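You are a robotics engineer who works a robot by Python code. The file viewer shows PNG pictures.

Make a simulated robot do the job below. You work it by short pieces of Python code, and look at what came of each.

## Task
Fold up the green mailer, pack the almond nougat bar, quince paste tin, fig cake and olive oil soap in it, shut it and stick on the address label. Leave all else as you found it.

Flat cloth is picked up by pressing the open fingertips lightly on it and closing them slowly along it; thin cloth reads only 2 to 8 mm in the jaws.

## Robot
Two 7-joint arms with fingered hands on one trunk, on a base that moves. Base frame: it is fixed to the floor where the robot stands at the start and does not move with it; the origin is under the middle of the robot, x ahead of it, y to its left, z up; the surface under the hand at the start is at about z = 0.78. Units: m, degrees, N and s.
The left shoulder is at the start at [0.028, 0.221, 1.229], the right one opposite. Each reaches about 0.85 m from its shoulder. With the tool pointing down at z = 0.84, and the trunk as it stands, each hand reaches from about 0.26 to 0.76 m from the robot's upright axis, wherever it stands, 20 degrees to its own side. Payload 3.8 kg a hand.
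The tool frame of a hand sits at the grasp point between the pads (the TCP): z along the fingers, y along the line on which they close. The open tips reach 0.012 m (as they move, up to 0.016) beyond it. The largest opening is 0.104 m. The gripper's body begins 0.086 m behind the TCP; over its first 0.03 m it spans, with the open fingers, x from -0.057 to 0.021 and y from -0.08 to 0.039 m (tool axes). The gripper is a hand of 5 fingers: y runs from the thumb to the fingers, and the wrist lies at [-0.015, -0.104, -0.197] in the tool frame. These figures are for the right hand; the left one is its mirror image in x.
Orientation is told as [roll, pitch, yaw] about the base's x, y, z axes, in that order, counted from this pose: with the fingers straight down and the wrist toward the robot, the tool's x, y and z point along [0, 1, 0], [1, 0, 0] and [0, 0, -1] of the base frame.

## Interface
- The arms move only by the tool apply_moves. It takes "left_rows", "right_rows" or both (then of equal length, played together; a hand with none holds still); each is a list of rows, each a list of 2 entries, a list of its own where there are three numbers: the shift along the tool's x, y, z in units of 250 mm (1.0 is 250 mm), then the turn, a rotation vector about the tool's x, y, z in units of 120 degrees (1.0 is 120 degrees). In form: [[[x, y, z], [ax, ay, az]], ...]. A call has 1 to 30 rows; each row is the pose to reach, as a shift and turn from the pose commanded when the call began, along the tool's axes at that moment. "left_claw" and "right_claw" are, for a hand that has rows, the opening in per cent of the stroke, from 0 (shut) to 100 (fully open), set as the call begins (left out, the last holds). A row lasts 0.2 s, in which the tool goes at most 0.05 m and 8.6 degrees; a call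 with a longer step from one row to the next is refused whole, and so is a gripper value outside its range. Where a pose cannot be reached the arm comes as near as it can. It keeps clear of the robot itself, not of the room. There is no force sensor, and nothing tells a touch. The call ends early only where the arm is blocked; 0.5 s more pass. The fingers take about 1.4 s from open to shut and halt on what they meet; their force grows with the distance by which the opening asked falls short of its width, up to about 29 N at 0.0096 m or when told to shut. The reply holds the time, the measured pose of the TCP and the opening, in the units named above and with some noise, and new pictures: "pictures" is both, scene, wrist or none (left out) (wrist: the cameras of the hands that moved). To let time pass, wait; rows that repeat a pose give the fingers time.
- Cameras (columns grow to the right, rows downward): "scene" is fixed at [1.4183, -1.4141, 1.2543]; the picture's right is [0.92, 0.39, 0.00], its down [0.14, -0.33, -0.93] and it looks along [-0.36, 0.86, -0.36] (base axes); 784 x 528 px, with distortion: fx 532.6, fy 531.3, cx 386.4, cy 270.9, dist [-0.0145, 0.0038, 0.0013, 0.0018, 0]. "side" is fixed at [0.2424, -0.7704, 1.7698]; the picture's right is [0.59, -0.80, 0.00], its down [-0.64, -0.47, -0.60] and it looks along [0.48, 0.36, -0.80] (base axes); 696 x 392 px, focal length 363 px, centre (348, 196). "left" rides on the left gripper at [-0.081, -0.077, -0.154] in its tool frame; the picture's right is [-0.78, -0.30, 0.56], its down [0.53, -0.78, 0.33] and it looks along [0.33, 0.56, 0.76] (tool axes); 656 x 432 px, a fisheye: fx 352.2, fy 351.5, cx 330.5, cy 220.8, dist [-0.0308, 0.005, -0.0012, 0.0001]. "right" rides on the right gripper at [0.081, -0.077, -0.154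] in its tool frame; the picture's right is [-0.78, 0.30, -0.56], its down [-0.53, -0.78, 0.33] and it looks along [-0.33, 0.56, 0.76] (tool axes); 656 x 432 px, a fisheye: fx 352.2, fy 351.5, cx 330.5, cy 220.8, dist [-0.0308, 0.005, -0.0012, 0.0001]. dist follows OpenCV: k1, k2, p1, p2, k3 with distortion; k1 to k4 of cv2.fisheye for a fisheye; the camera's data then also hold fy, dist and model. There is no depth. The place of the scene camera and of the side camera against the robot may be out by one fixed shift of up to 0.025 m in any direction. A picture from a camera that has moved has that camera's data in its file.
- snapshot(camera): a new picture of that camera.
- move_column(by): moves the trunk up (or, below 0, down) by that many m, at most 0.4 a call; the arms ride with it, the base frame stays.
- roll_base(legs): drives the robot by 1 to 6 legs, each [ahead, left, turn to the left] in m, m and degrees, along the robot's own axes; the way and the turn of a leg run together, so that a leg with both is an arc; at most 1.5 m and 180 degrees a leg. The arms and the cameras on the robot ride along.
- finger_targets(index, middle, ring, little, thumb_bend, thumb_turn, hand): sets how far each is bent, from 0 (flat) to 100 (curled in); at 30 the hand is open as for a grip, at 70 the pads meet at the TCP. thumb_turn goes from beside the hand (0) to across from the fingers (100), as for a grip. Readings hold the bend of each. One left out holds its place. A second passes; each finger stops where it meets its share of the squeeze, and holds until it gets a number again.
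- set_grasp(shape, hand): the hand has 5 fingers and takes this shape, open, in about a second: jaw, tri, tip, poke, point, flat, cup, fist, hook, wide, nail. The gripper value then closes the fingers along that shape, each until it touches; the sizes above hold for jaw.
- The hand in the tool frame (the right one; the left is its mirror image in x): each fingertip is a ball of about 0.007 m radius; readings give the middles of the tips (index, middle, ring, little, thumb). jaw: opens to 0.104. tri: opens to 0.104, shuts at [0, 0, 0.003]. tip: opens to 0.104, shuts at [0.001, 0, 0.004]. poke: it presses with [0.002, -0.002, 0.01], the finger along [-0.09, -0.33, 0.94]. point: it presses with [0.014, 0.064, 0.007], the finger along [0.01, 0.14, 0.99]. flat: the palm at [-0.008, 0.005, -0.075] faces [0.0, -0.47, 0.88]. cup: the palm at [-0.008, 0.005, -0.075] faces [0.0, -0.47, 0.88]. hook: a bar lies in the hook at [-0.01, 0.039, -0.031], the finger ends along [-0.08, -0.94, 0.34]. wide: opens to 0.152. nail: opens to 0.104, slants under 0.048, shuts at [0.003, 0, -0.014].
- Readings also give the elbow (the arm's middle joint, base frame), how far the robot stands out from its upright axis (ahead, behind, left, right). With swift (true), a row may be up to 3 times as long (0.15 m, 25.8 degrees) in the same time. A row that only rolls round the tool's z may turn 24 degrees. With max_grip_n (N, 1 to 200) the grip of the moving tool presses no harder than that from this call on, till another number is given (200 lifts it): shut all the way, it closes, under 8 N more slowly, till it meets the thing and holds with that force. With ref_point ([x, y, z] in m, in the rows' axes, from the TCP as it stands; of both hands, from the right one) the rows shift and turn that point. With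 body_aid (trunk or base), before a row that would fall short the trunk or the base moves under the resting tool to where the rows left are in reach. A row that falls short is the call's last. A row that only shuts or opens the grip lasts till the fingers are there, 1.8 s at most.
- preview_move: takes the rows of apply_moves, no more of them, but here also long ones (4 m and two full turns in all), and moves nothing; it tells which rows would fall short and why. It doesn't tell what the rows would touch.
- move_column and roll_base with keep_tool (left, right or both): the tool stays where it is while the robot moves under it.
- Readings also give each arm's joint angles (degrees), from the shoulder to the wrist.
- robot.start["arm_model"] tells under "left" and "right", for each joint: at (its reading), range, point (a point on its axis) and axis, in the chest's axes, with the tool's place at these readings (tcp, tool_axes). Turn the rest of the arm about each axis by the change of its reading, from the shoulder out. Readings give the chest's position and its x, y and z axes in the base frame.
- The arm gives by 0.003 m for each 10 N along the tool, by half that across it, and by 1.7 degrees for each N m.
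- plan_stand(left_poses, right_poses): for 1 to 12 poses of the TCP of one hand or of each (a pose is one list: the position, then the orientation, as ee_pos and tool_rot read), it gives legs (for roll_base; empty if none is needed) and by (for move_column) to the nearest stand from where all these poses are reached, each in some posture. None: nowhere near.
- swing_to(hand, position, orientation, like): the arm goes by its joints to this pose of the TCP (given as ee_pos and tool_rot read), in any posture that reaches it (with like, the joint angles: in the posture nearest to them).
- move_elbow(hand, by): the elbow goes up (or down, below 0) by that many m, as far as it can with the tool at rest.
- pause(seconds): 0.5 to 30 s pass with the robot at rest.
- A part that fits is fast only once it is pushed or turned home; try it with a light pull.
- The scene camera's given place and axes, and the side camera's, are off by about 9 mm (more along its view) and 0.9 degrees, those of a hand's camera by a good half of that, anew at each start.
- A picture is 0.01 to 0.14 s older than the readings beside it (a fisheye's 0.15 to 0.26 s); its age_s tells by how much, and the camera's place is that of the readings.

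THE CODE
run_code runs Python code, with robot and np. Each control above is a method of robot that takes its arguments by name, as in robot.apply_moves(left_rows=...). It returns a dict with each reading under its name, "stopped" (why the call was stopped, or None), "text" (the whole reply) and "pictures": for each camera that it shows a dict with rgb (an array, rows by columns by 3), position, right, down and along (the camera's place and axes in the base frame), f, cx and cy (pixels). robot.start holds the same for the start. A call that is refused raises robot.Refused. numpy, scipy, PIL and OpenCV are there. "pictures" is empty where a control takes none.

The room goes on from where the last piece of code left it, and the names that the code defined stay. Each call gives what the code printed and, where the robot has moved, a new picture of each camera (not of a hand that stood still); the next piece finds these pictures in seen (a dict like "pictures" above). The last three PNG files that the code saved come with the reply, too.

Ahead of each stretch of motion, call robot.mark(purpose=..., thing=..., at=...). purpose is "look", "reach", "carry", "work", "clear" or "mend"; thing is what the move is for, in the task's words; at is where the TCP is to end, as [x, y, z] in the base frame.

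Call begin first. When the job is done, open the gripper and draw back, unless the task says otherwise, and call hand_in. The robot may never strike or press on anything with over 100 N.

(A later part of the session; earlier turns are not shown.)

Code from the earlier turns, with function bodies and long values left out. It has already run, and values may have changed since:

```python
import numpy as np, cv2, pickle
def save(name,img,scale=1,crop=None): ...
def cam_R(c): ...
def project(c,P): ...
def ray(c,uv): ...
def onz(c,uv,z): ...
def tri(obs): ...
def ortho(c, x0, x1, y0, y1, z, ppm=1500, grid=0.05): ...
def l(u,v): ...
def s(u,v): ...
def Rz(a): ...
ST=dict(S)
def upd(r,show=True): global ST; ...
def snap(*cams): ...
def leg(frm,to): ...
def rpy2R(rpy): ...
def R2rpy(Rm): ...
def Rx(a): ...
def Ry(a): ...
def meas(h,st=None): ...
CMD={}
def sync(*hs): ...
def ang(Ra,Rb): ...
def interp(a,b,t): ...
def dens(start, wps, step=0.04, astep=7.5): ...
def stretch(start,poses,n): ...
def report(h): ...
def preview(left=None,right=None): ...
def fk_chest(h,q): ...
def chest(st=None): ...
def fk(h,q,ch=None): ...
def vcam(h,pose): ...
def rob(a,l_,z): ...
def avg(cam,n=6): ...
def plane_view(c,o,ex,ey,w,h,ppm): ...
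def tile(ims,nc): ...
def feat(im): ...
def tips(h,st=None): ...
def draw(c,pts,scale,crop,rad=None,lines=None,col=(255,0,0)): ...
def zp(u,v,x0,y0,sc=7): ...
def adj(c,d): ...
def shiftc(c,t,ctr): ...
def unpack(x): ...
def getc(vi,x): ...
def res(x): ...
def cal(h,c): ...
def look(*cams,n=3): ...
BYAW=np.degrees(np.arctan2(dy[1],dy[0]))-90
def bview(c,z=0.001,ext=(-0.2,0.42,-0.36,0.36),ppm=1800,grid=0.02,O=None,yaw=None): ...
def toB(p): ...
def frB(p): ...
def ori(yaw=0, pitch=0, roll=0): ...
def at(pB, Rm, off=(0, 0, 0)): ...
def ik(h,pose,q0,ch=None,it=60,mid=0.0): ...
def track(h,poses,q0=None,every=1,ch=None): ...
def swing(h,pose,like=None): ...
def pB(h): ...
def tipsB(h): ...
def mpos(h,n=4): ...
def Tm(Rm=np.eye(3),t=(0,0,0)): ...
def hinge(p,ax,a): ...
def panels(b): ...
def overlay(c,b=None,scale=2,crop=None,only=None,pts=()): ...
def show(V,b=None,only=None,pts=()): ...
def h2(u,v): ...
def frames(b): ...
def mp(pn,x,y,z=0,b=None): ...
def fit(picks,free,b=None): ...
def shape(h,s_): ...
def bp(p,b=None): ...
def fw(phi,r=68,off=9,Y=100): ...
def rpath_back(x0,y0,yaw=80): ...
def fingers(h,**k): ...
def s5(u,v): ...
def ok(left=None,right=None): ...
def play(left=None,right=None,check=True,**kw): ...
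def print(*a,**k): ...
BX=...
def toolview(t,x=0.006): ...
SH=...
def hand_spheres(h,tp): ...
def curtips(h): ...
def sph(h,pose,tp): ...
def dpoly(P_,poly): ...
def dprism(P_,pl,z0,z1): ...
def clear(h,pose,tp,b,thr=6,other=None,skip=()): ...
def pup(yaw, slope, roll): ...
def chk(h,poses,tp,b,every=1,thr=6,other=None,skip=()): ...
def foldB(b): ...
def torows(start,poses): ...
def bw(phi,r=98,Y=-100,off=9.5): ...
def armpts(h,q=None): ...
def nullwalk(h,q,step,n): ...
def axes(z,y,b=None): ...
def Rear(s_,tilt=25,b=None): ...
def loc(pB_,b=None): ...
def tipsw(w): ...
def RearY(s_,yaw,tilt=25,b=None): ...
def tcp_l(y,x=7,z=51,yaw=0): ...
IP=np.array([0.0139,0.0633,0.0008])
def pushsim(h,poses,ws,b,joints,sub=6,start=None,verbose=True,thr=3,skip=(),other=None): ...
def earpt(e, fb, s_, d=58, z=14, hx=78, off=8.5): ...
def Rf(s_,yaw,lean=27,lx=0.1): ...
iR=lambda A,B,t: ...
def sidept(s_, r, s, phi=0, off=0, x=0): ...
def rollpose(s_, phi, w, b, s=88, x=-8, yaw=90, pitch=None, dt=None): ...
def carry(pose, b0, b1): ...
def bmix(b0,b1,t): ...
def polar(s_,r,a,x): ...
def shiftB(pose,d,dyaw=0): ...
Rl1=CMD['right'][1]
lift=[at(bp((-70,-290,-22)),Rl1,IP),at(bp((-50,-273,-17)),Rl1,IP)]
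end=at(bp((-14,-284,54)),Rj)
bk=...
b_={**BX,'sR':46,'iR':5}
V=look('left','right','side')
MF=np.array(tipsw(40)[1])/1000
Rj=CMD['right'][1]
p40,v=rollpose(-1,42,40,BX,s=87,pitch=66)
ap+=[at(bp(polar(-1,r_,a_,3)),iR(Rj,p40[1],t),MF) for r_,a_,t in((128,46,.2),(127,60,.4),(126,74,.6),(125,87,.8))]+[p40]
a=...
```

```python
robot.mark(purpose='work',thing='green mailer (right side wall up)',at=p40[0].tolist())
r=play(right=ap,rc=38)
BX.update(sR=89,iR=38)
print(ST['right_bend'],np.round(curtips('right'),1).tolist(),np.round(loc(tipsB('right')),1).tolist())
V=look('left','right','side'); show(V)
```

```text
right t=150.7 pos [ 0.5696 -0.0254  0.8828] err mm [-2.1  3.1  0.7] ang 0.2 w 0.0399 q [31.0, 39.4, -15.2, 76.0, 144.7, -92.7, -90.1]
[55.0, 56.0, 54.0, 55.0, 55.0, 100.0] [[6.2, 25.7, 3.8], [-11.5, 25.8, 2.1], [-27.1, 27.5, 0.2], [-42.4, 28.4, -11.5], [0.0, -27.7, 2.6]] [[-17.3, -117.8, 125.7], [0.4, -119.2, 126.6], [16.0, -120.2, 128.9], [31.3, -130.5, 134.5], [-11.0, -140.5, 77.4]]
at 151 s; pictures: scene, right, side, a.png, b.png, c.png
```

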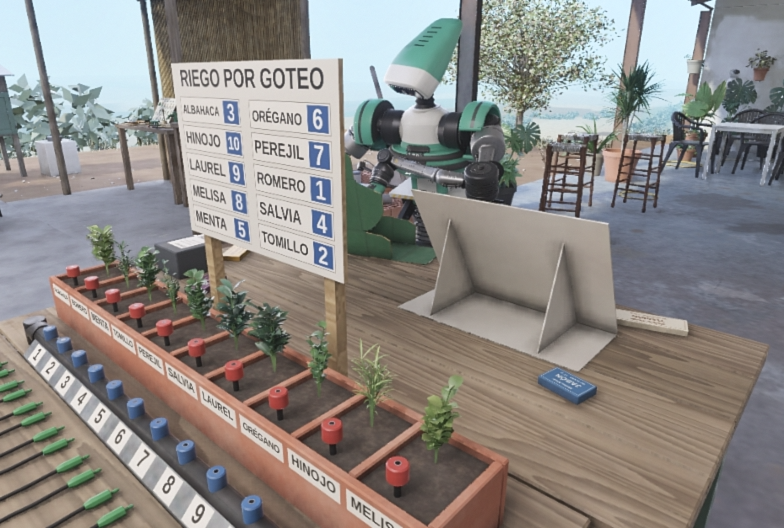

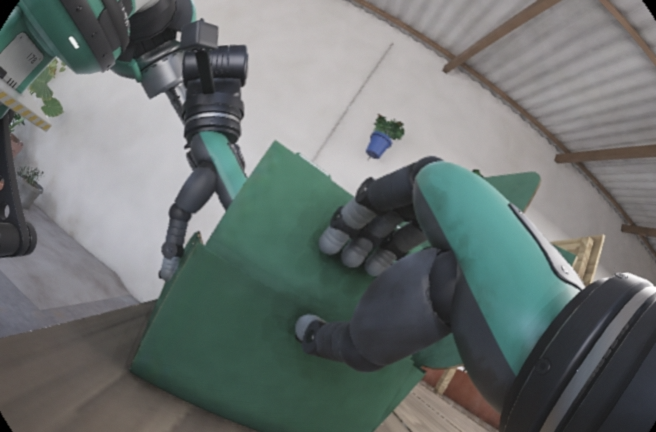

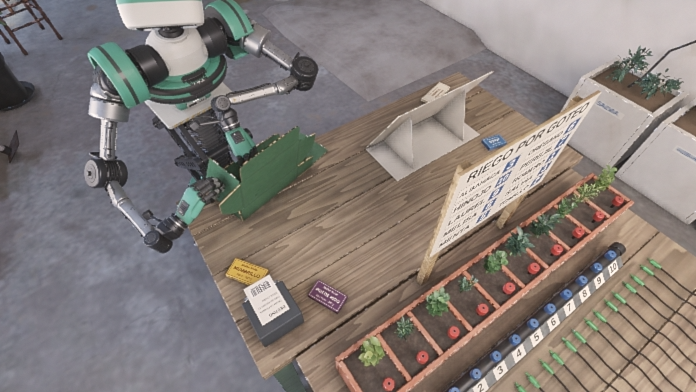

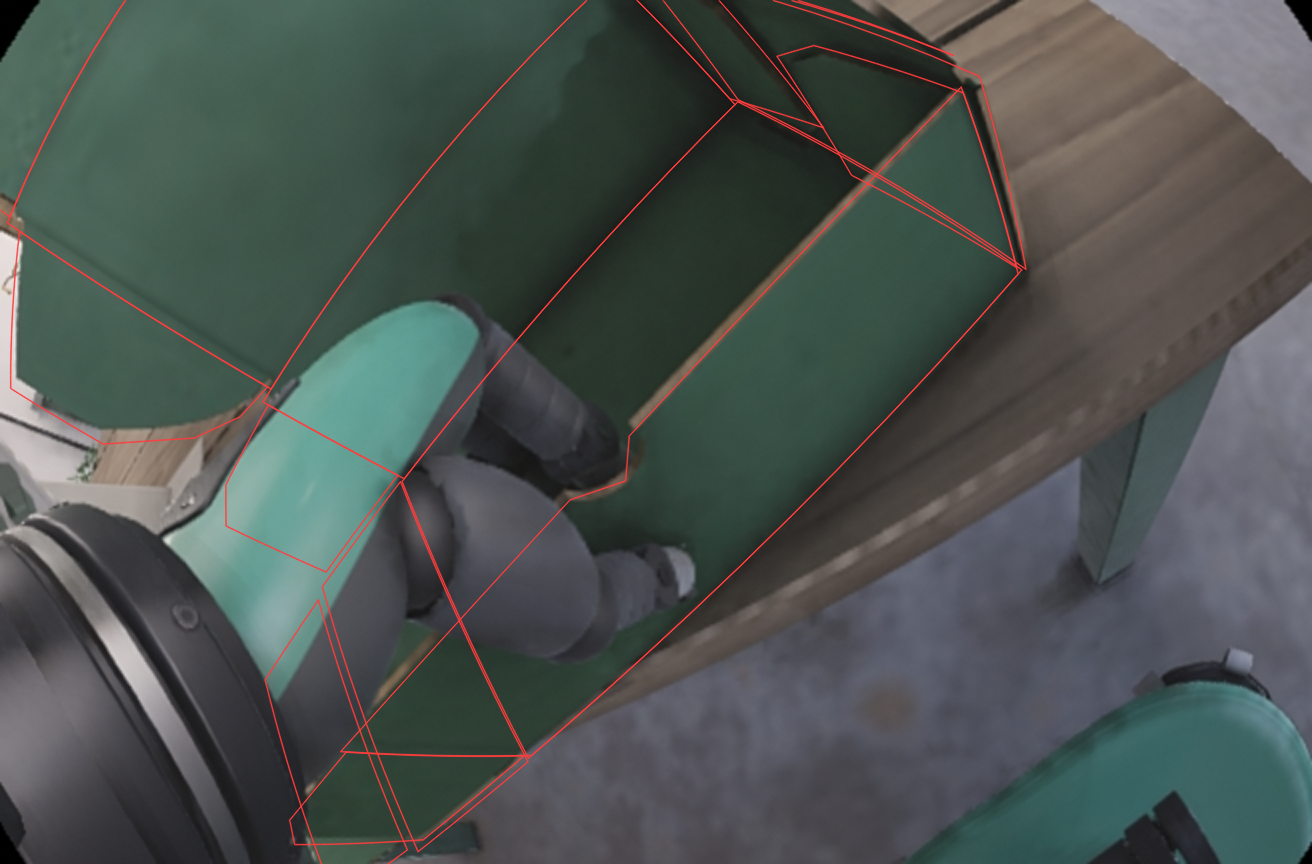

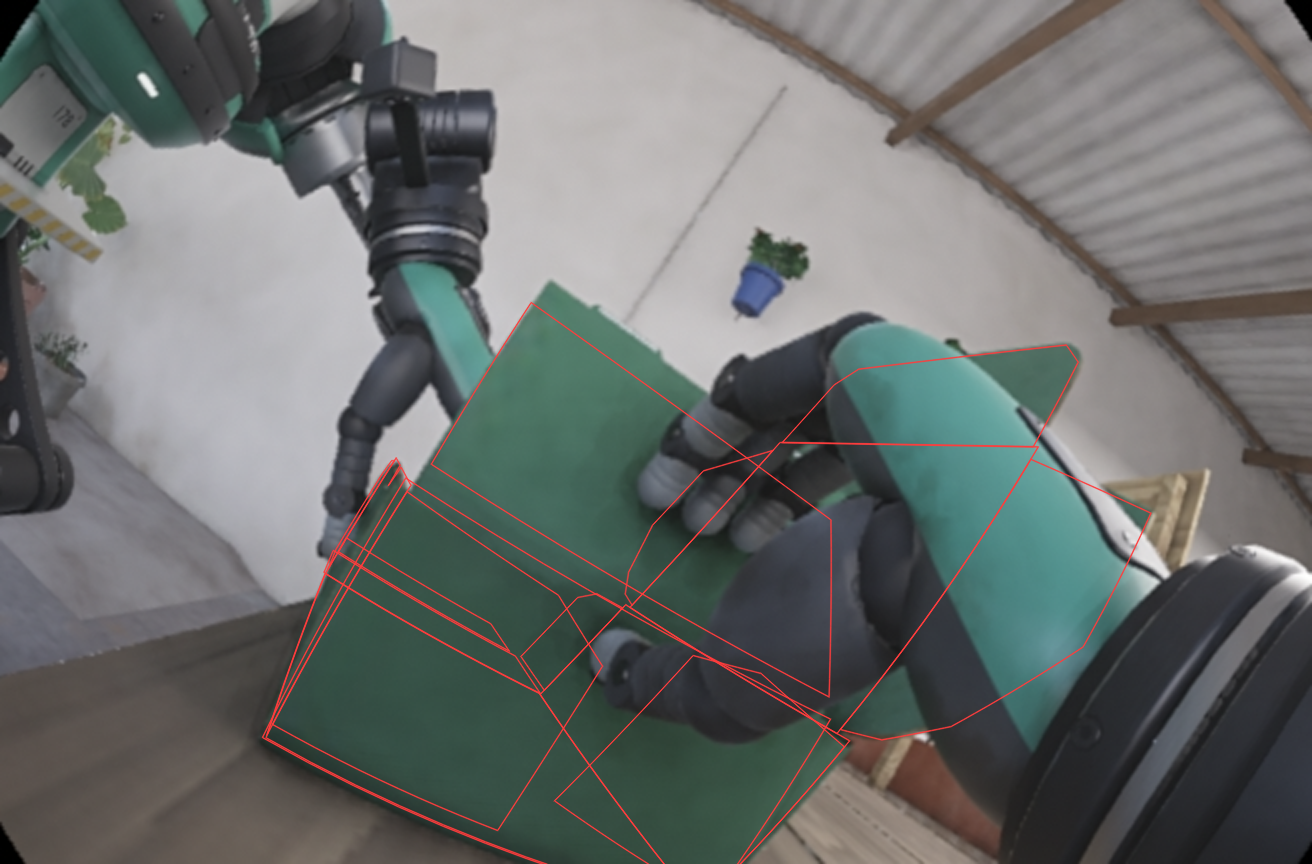

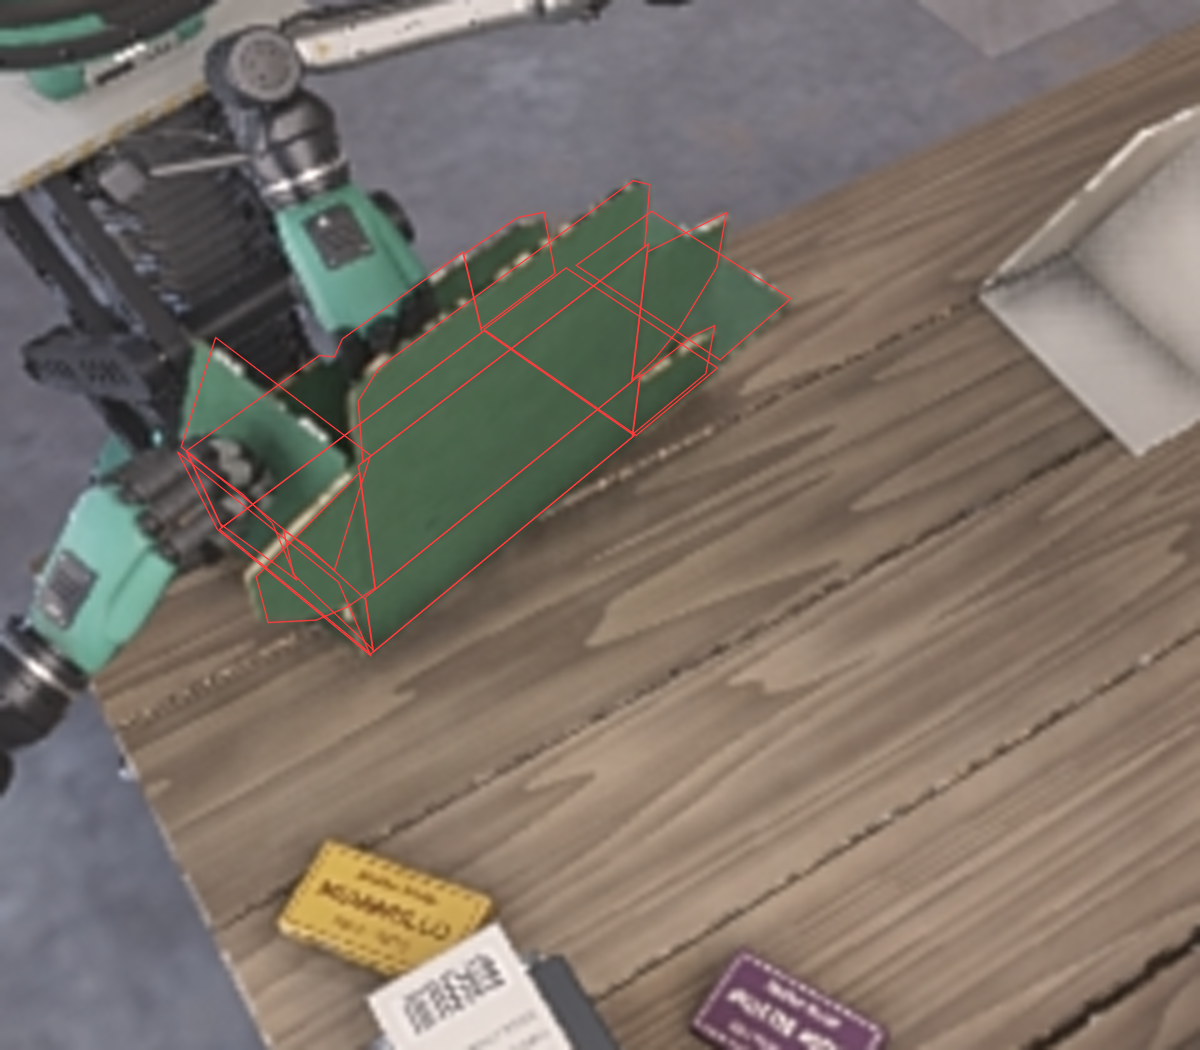

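```python
SH['j50']=[[6.1,31,3.8],[-11.3,31,3.2],[-27.3,32.3,0.4],[-42.4,33,-12.5],[0,-32.7,2.6]]
def cmp_(pose,d): return pose[0]+Rz(BYAW)@Rz(BX['yaw'])@np.array(d)/1000,pose[1]
r1=[]
for phi,pit in((44,64),(57,58),(70,52),(83,47),(95,42),(106,37)):
    ps,v=rollpose(-1,phi,40,BX,s=88,pitch=pit); r1.append(cmp_(ps,(0,1.5,0))); print(phi,np.round(v),clear('right',ps,tipsw(40),{**BX,'sR':88,'iR':phi},6,other=(CMD['left'],tipsw(1))))
lq=[cmp_(CMD['left'],(-1.5,0,0))]
robot.mark(purpose='work',thing='green mailer (roll right inner panel)',at=r1[-1][0].tolist())
r=play(left=lq,right=r1,pad=True)
BX.update(sR=88,iR=106)
print(ST['right_bend'],np.round(curtips('right'),1).tolist(),np.round(loc(tipsB('right')),1).tolist())
V=look('left','right','side'); show(V)
```

```text
44 [72. 30.] {'thumbT/sR': 0, 'indexT/iR': 0, 'middleT/iR': 0, 'ringT/iR': 3}
57 [69. 28.] {'thumbT/sR': 0, 'indexT/iR': 0, 'middleT/iR': 0, 'ringT/iR': 3, 'thumb2/sR': 6}
70 [67. 27.] {'thumbT/sR': 0, 'indexT/iR': 0, 'middleT/iR': 0, 'ringT/iR': 3, 'thumb2/sR': 6}
83 [65. 26.] {'thumbT/sR': 0, 'indexT/iR': 0, 'middleT/iR': 0, 'ringT/iR': 3, 'thumb2/sR': 5}
95 [62. 27.] {'thumbT/sR': 0, 'indexT/iR': 0, 'middleT/iR': 0, 'ringT/iR': 3, 'thumb2/sR': 5}
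106 [59. 29.] {'thumbT/sR': 0, 'indexT/iR': 0, 'middleT/iR': 0, 'ringT/iR': 3, 'thumb2/sR': 5}
left t=152.4 pos [0.7213 0.0309 0.8202] err mm [-0.1 -2.3  0.2] ang 0.6 w 0.0001 q [77.6, 24.1, -86.8, 126.0, 33.2, -96.0, 86.1]
right t=152.4 pos [ 0.5891 -0.029   0.8622] err mm [-0.3  0.5  3.2] ang 0.7 w 0.0418 q [36.3, 48.9, -23.1, 90.5, 126.2, -82.1, -80.3]
[55.0, 54.0, 54.0, 55.0, 54.0, 100.0] [[5.7, 27.6, 4.3], [-11.4, 28.0, 3.6], [-27.1, 27.5, 0.2], [-42.4, 28.4, -11.5], [0.0, -27.7, 2.6]] [[-14.5, -87.4, 96.5], [2.6, -87.4, 97.4], [18.4, -89.8, 99.9], [33.6, -96.0, 109.8], [-8.3, -132.4, 64.3]]
at 153 s; pictures: scene, right, side, a.png, b.png, c.png
```

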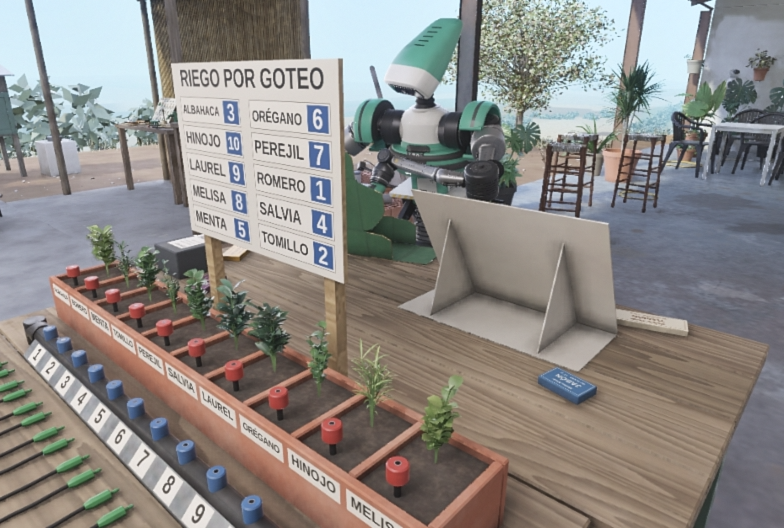

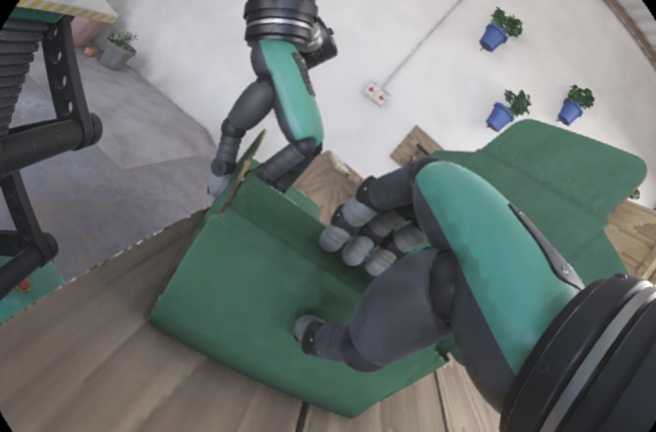

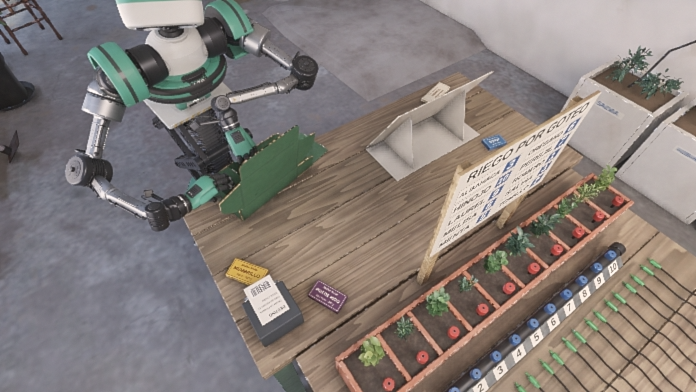

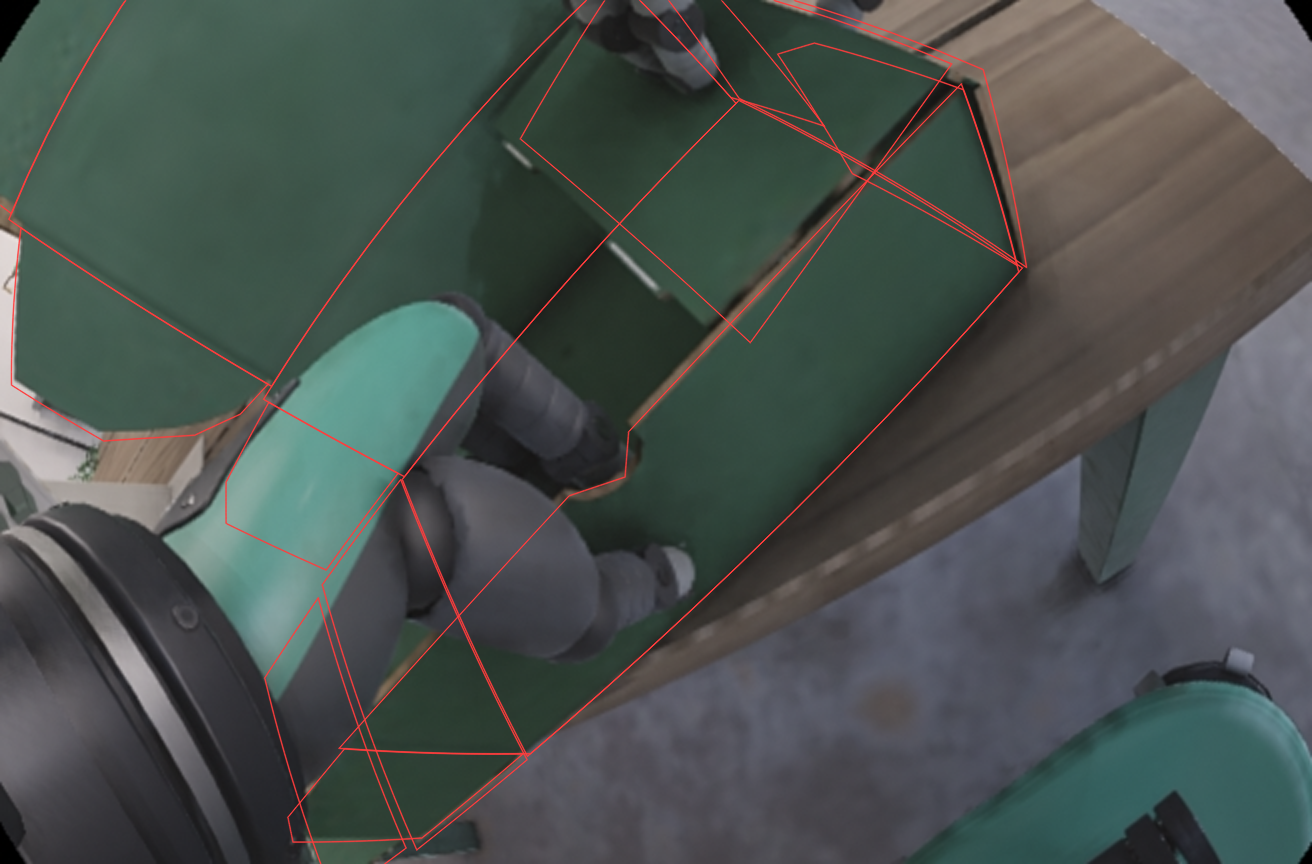

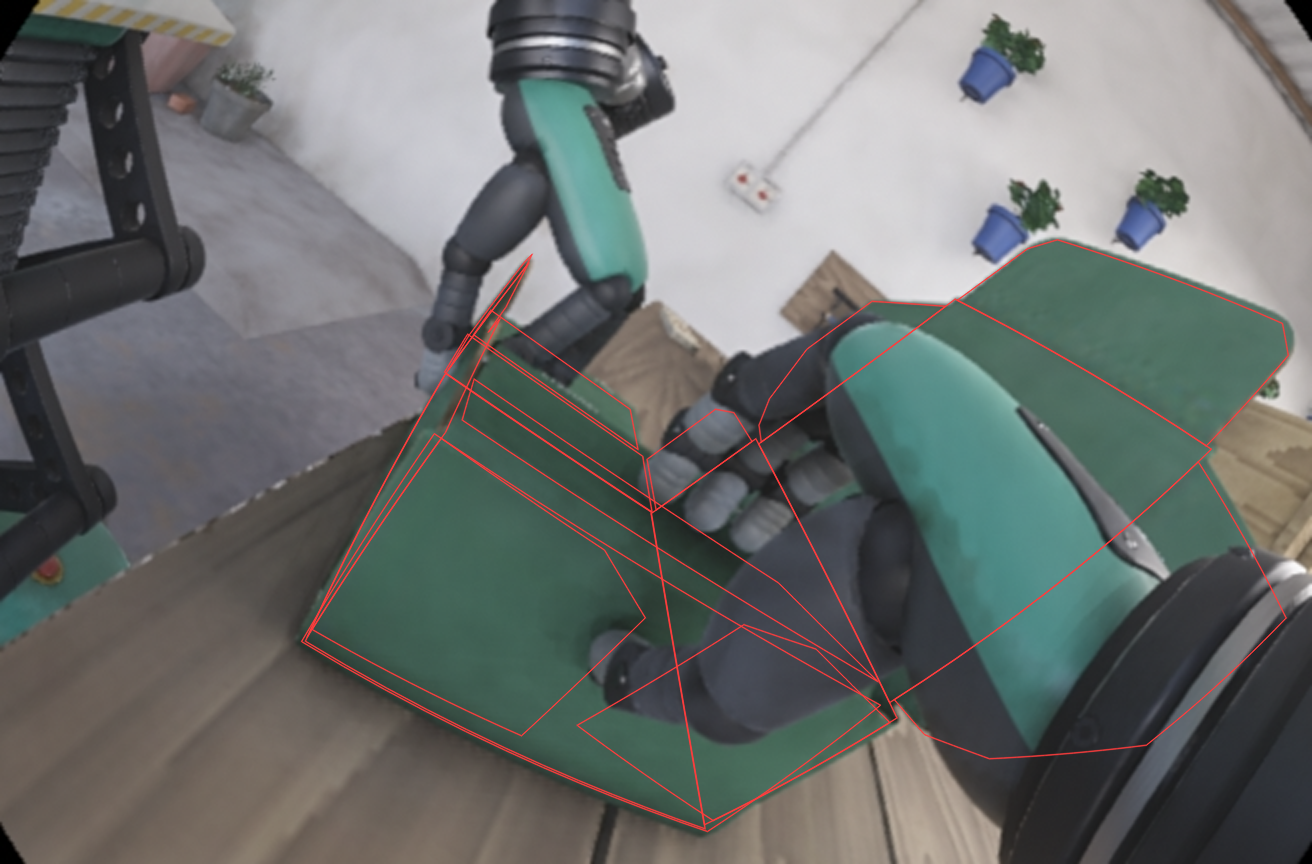

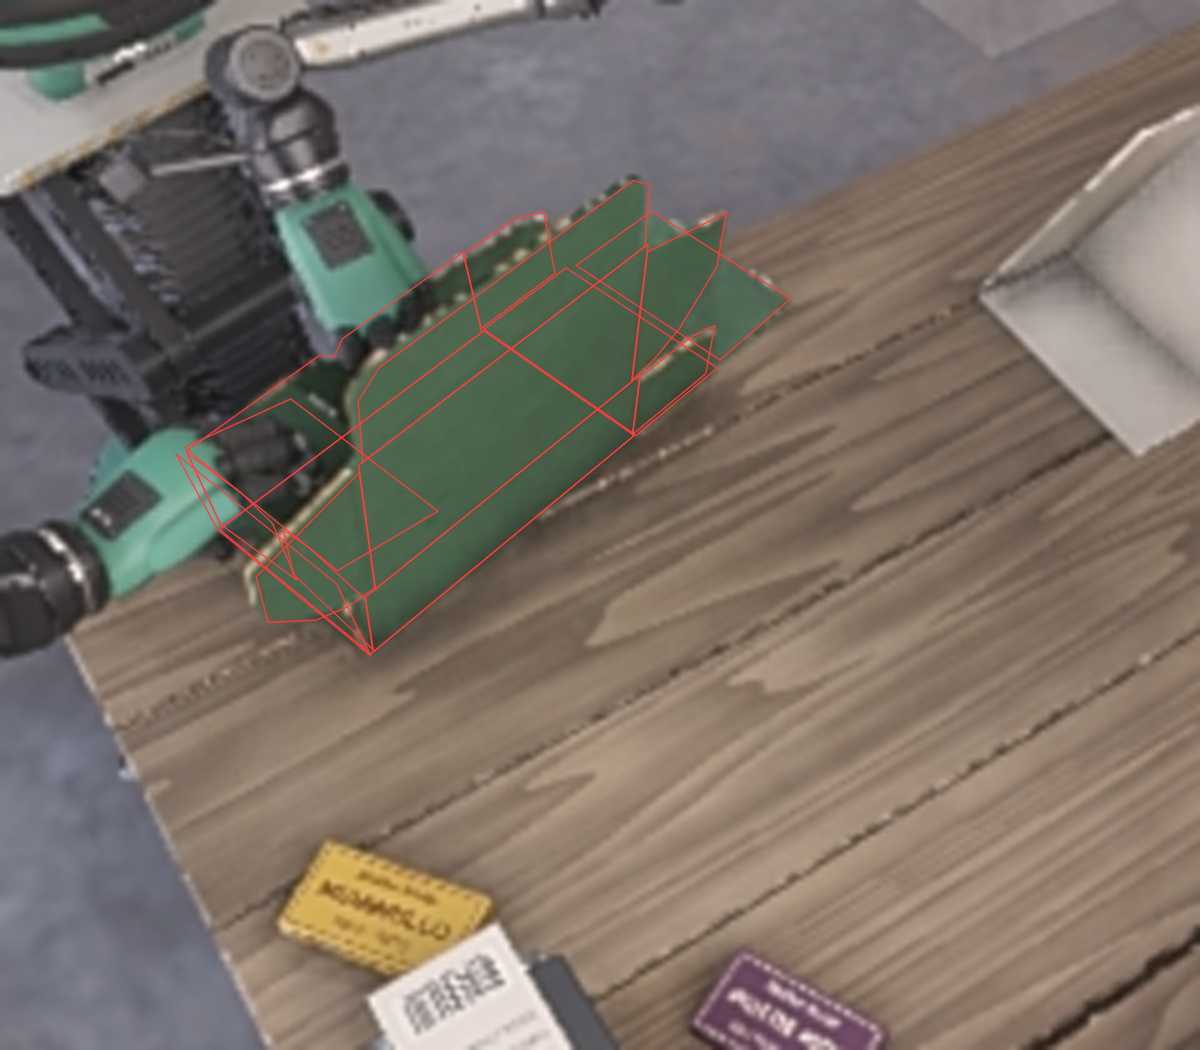

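```python
Lc,Rc,Sc=V['left'],V['right'],V['side']
picks=[(Lc,h2(493,123),'iR',(74,-296)),(Lc,h2(707,322),'iR',(-74,-296)),(Lc,h2(635,266),'iR',(-42.5,-297)),(Lc,h2(517,155),'iR',(42.5,-297)),(Lc,h2(982,80),'sR',(-80,-208)),(Sc,s5(322,405),'iR',(-42.5,-297))]
b1=fit(picks,['sR','iR'])
save('a.png',draw(Lc,[],5,(230,0,530,200)))
save('b.png',draw(Rc,[],6,(170,130,350,290)))
save('c.png',overlay(Lc,b1,5,(230,0,530,200)))
```

```text
{'sR': 89.3, 'iR': 95.0} res [-2.1  1.3  1.1  2.8  0.4 -1.2 -0.7 -1.1 -2.  -3.1 -0.2 -0.3]
at 153 s; pictures: a.png, b.png, c.png
```

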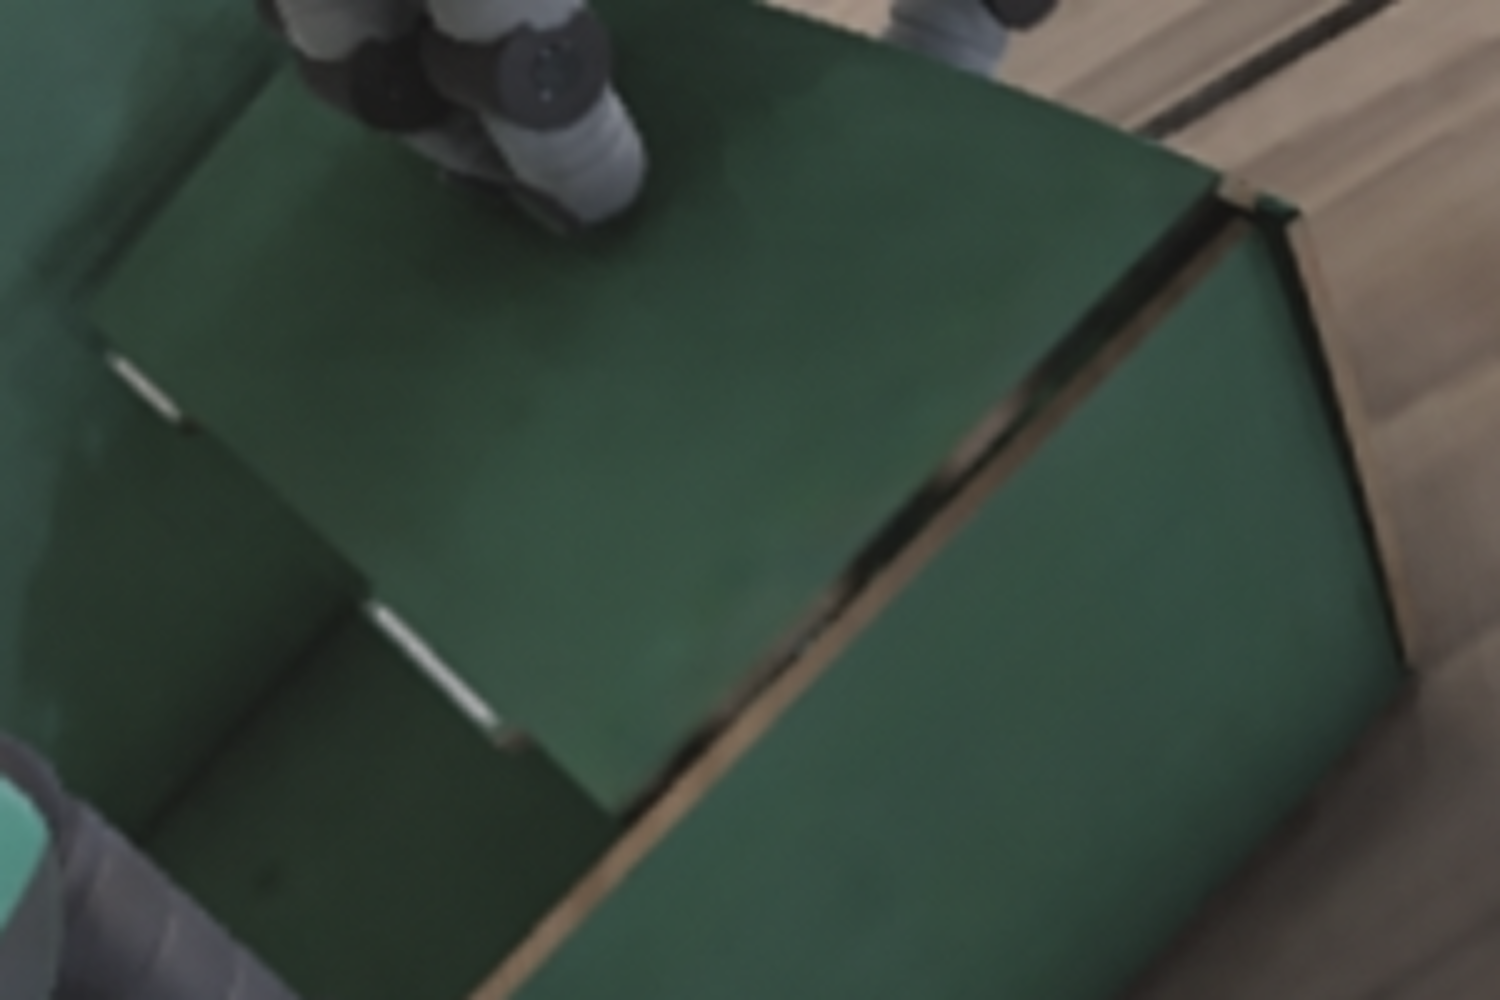

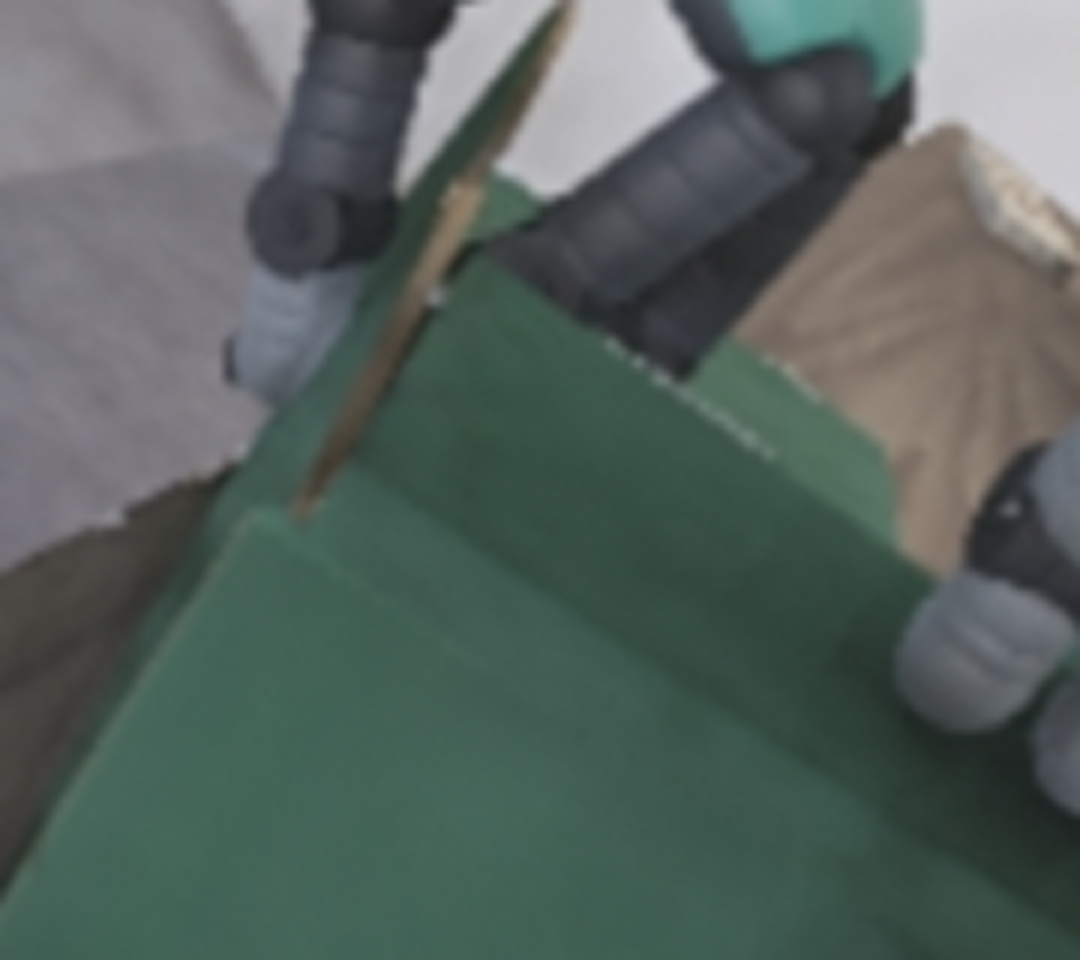

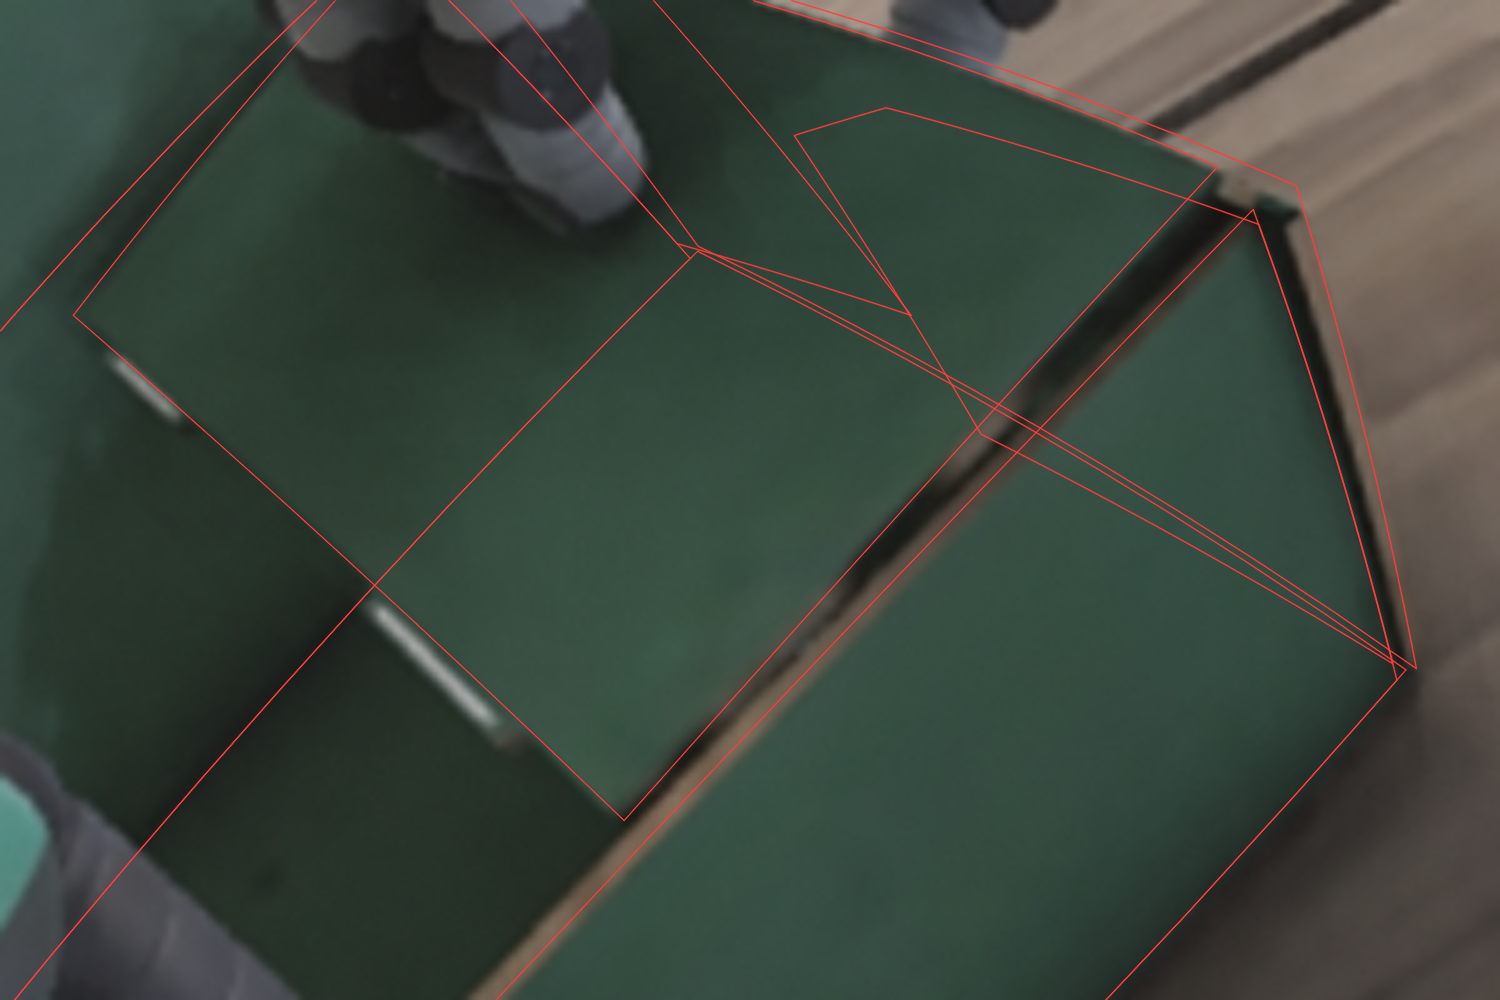

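```python
r2=[]
for phi,pit in((117,32),(128,26),(137,21),(144,17),(149,14)):
    ps,v=rollpose(-1,phi,41,BX,s=88,pitch=pit); r2.append(cmp_(ps,(0,0.5,-1))); print(phi,np.round(v),clear('right',ps,tipsw(41),{**BX,'sR':88,'iR':phi},6,other=(CMD['left'],tipsw(1))))
r=play(right=r2)
BX.update(sR=88,iR=142)
print(ST['right_bend'],np.round(curtips('right'),1).tolist(),np.round(loc(tipsB('right')),1).tolist())
V=look('left','right','side'); show(V)
```

```text
117 [55. 33.] {'thumbT/sR': 0, 'indexT/iR': 0, 'middleT/iR': 0, 'ringT/iR': 3, 'thumb2/sR': 5}
128 [50. 38.] {'thumbT/sR': 0, 'indexT/iR': 0, 'middleT/iR': 0, 'ringT/iR': 3, 'thumb2/sR': 4, 'index2/iR': 6}
137 [44. 45.] {'thumbT/sR': 0, 'indexT/iR': 0, 'middleT/iR': 0, 'ringT/iR': 2, 'thumb2/sR': 4, 'index2/iR': 6}
144 [37. 52.] {'thumbT/sR': 0, 'indexT/iR': 0, 'middleT/iR': 0, 'ringT/iR': 2, 'thumb2/sR': 3, 'index2/iR': 5}
149 [29. 60.] {'thumbT/sR': 0, 'indexT/iR': 0, 'middleT/iR': 0, 'ringT/iR': 2, 'thumb2/sR': 3, 'index2/iR': 5}
STOPPED: stopped in row 5 (right hand): the arm was blocked; the commanded pose is now the measured one
EXTRA {'stopped in row 5 (right hand)': 'the arm was blocked; the commanded pose is now the measured one'}
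right t=154.2 pos [ 0.5948 -0.0326  0.8564] err mm [-0.9 -2.7 37.9] ang 7.1 w 0.0425 q [42.3, 51.6, -28.3, 98.6, 112.4, -79.4, -70.1]
synced left
synced right
[54.0, 53.0, 55.0, 58.0, 55.0, 100.0] [[5.9, 27.7, 3.9], [-12.0, 29.2, 4.0], [-26.7, 26.4, -0.2], [-42.8, 25.4, -11.8], [-0.1, -26.2, 2.8]] [[-11.3, -78.7, 83.5], [6.6, -77.3, 84.5], [21.2, -81.5, 87.8], [36.9, -86.5, 98.8], [-4.8, -129.6, 65.4]]
at 154 s; pictures: scene, right, side, a.png, b.png, c.png
```

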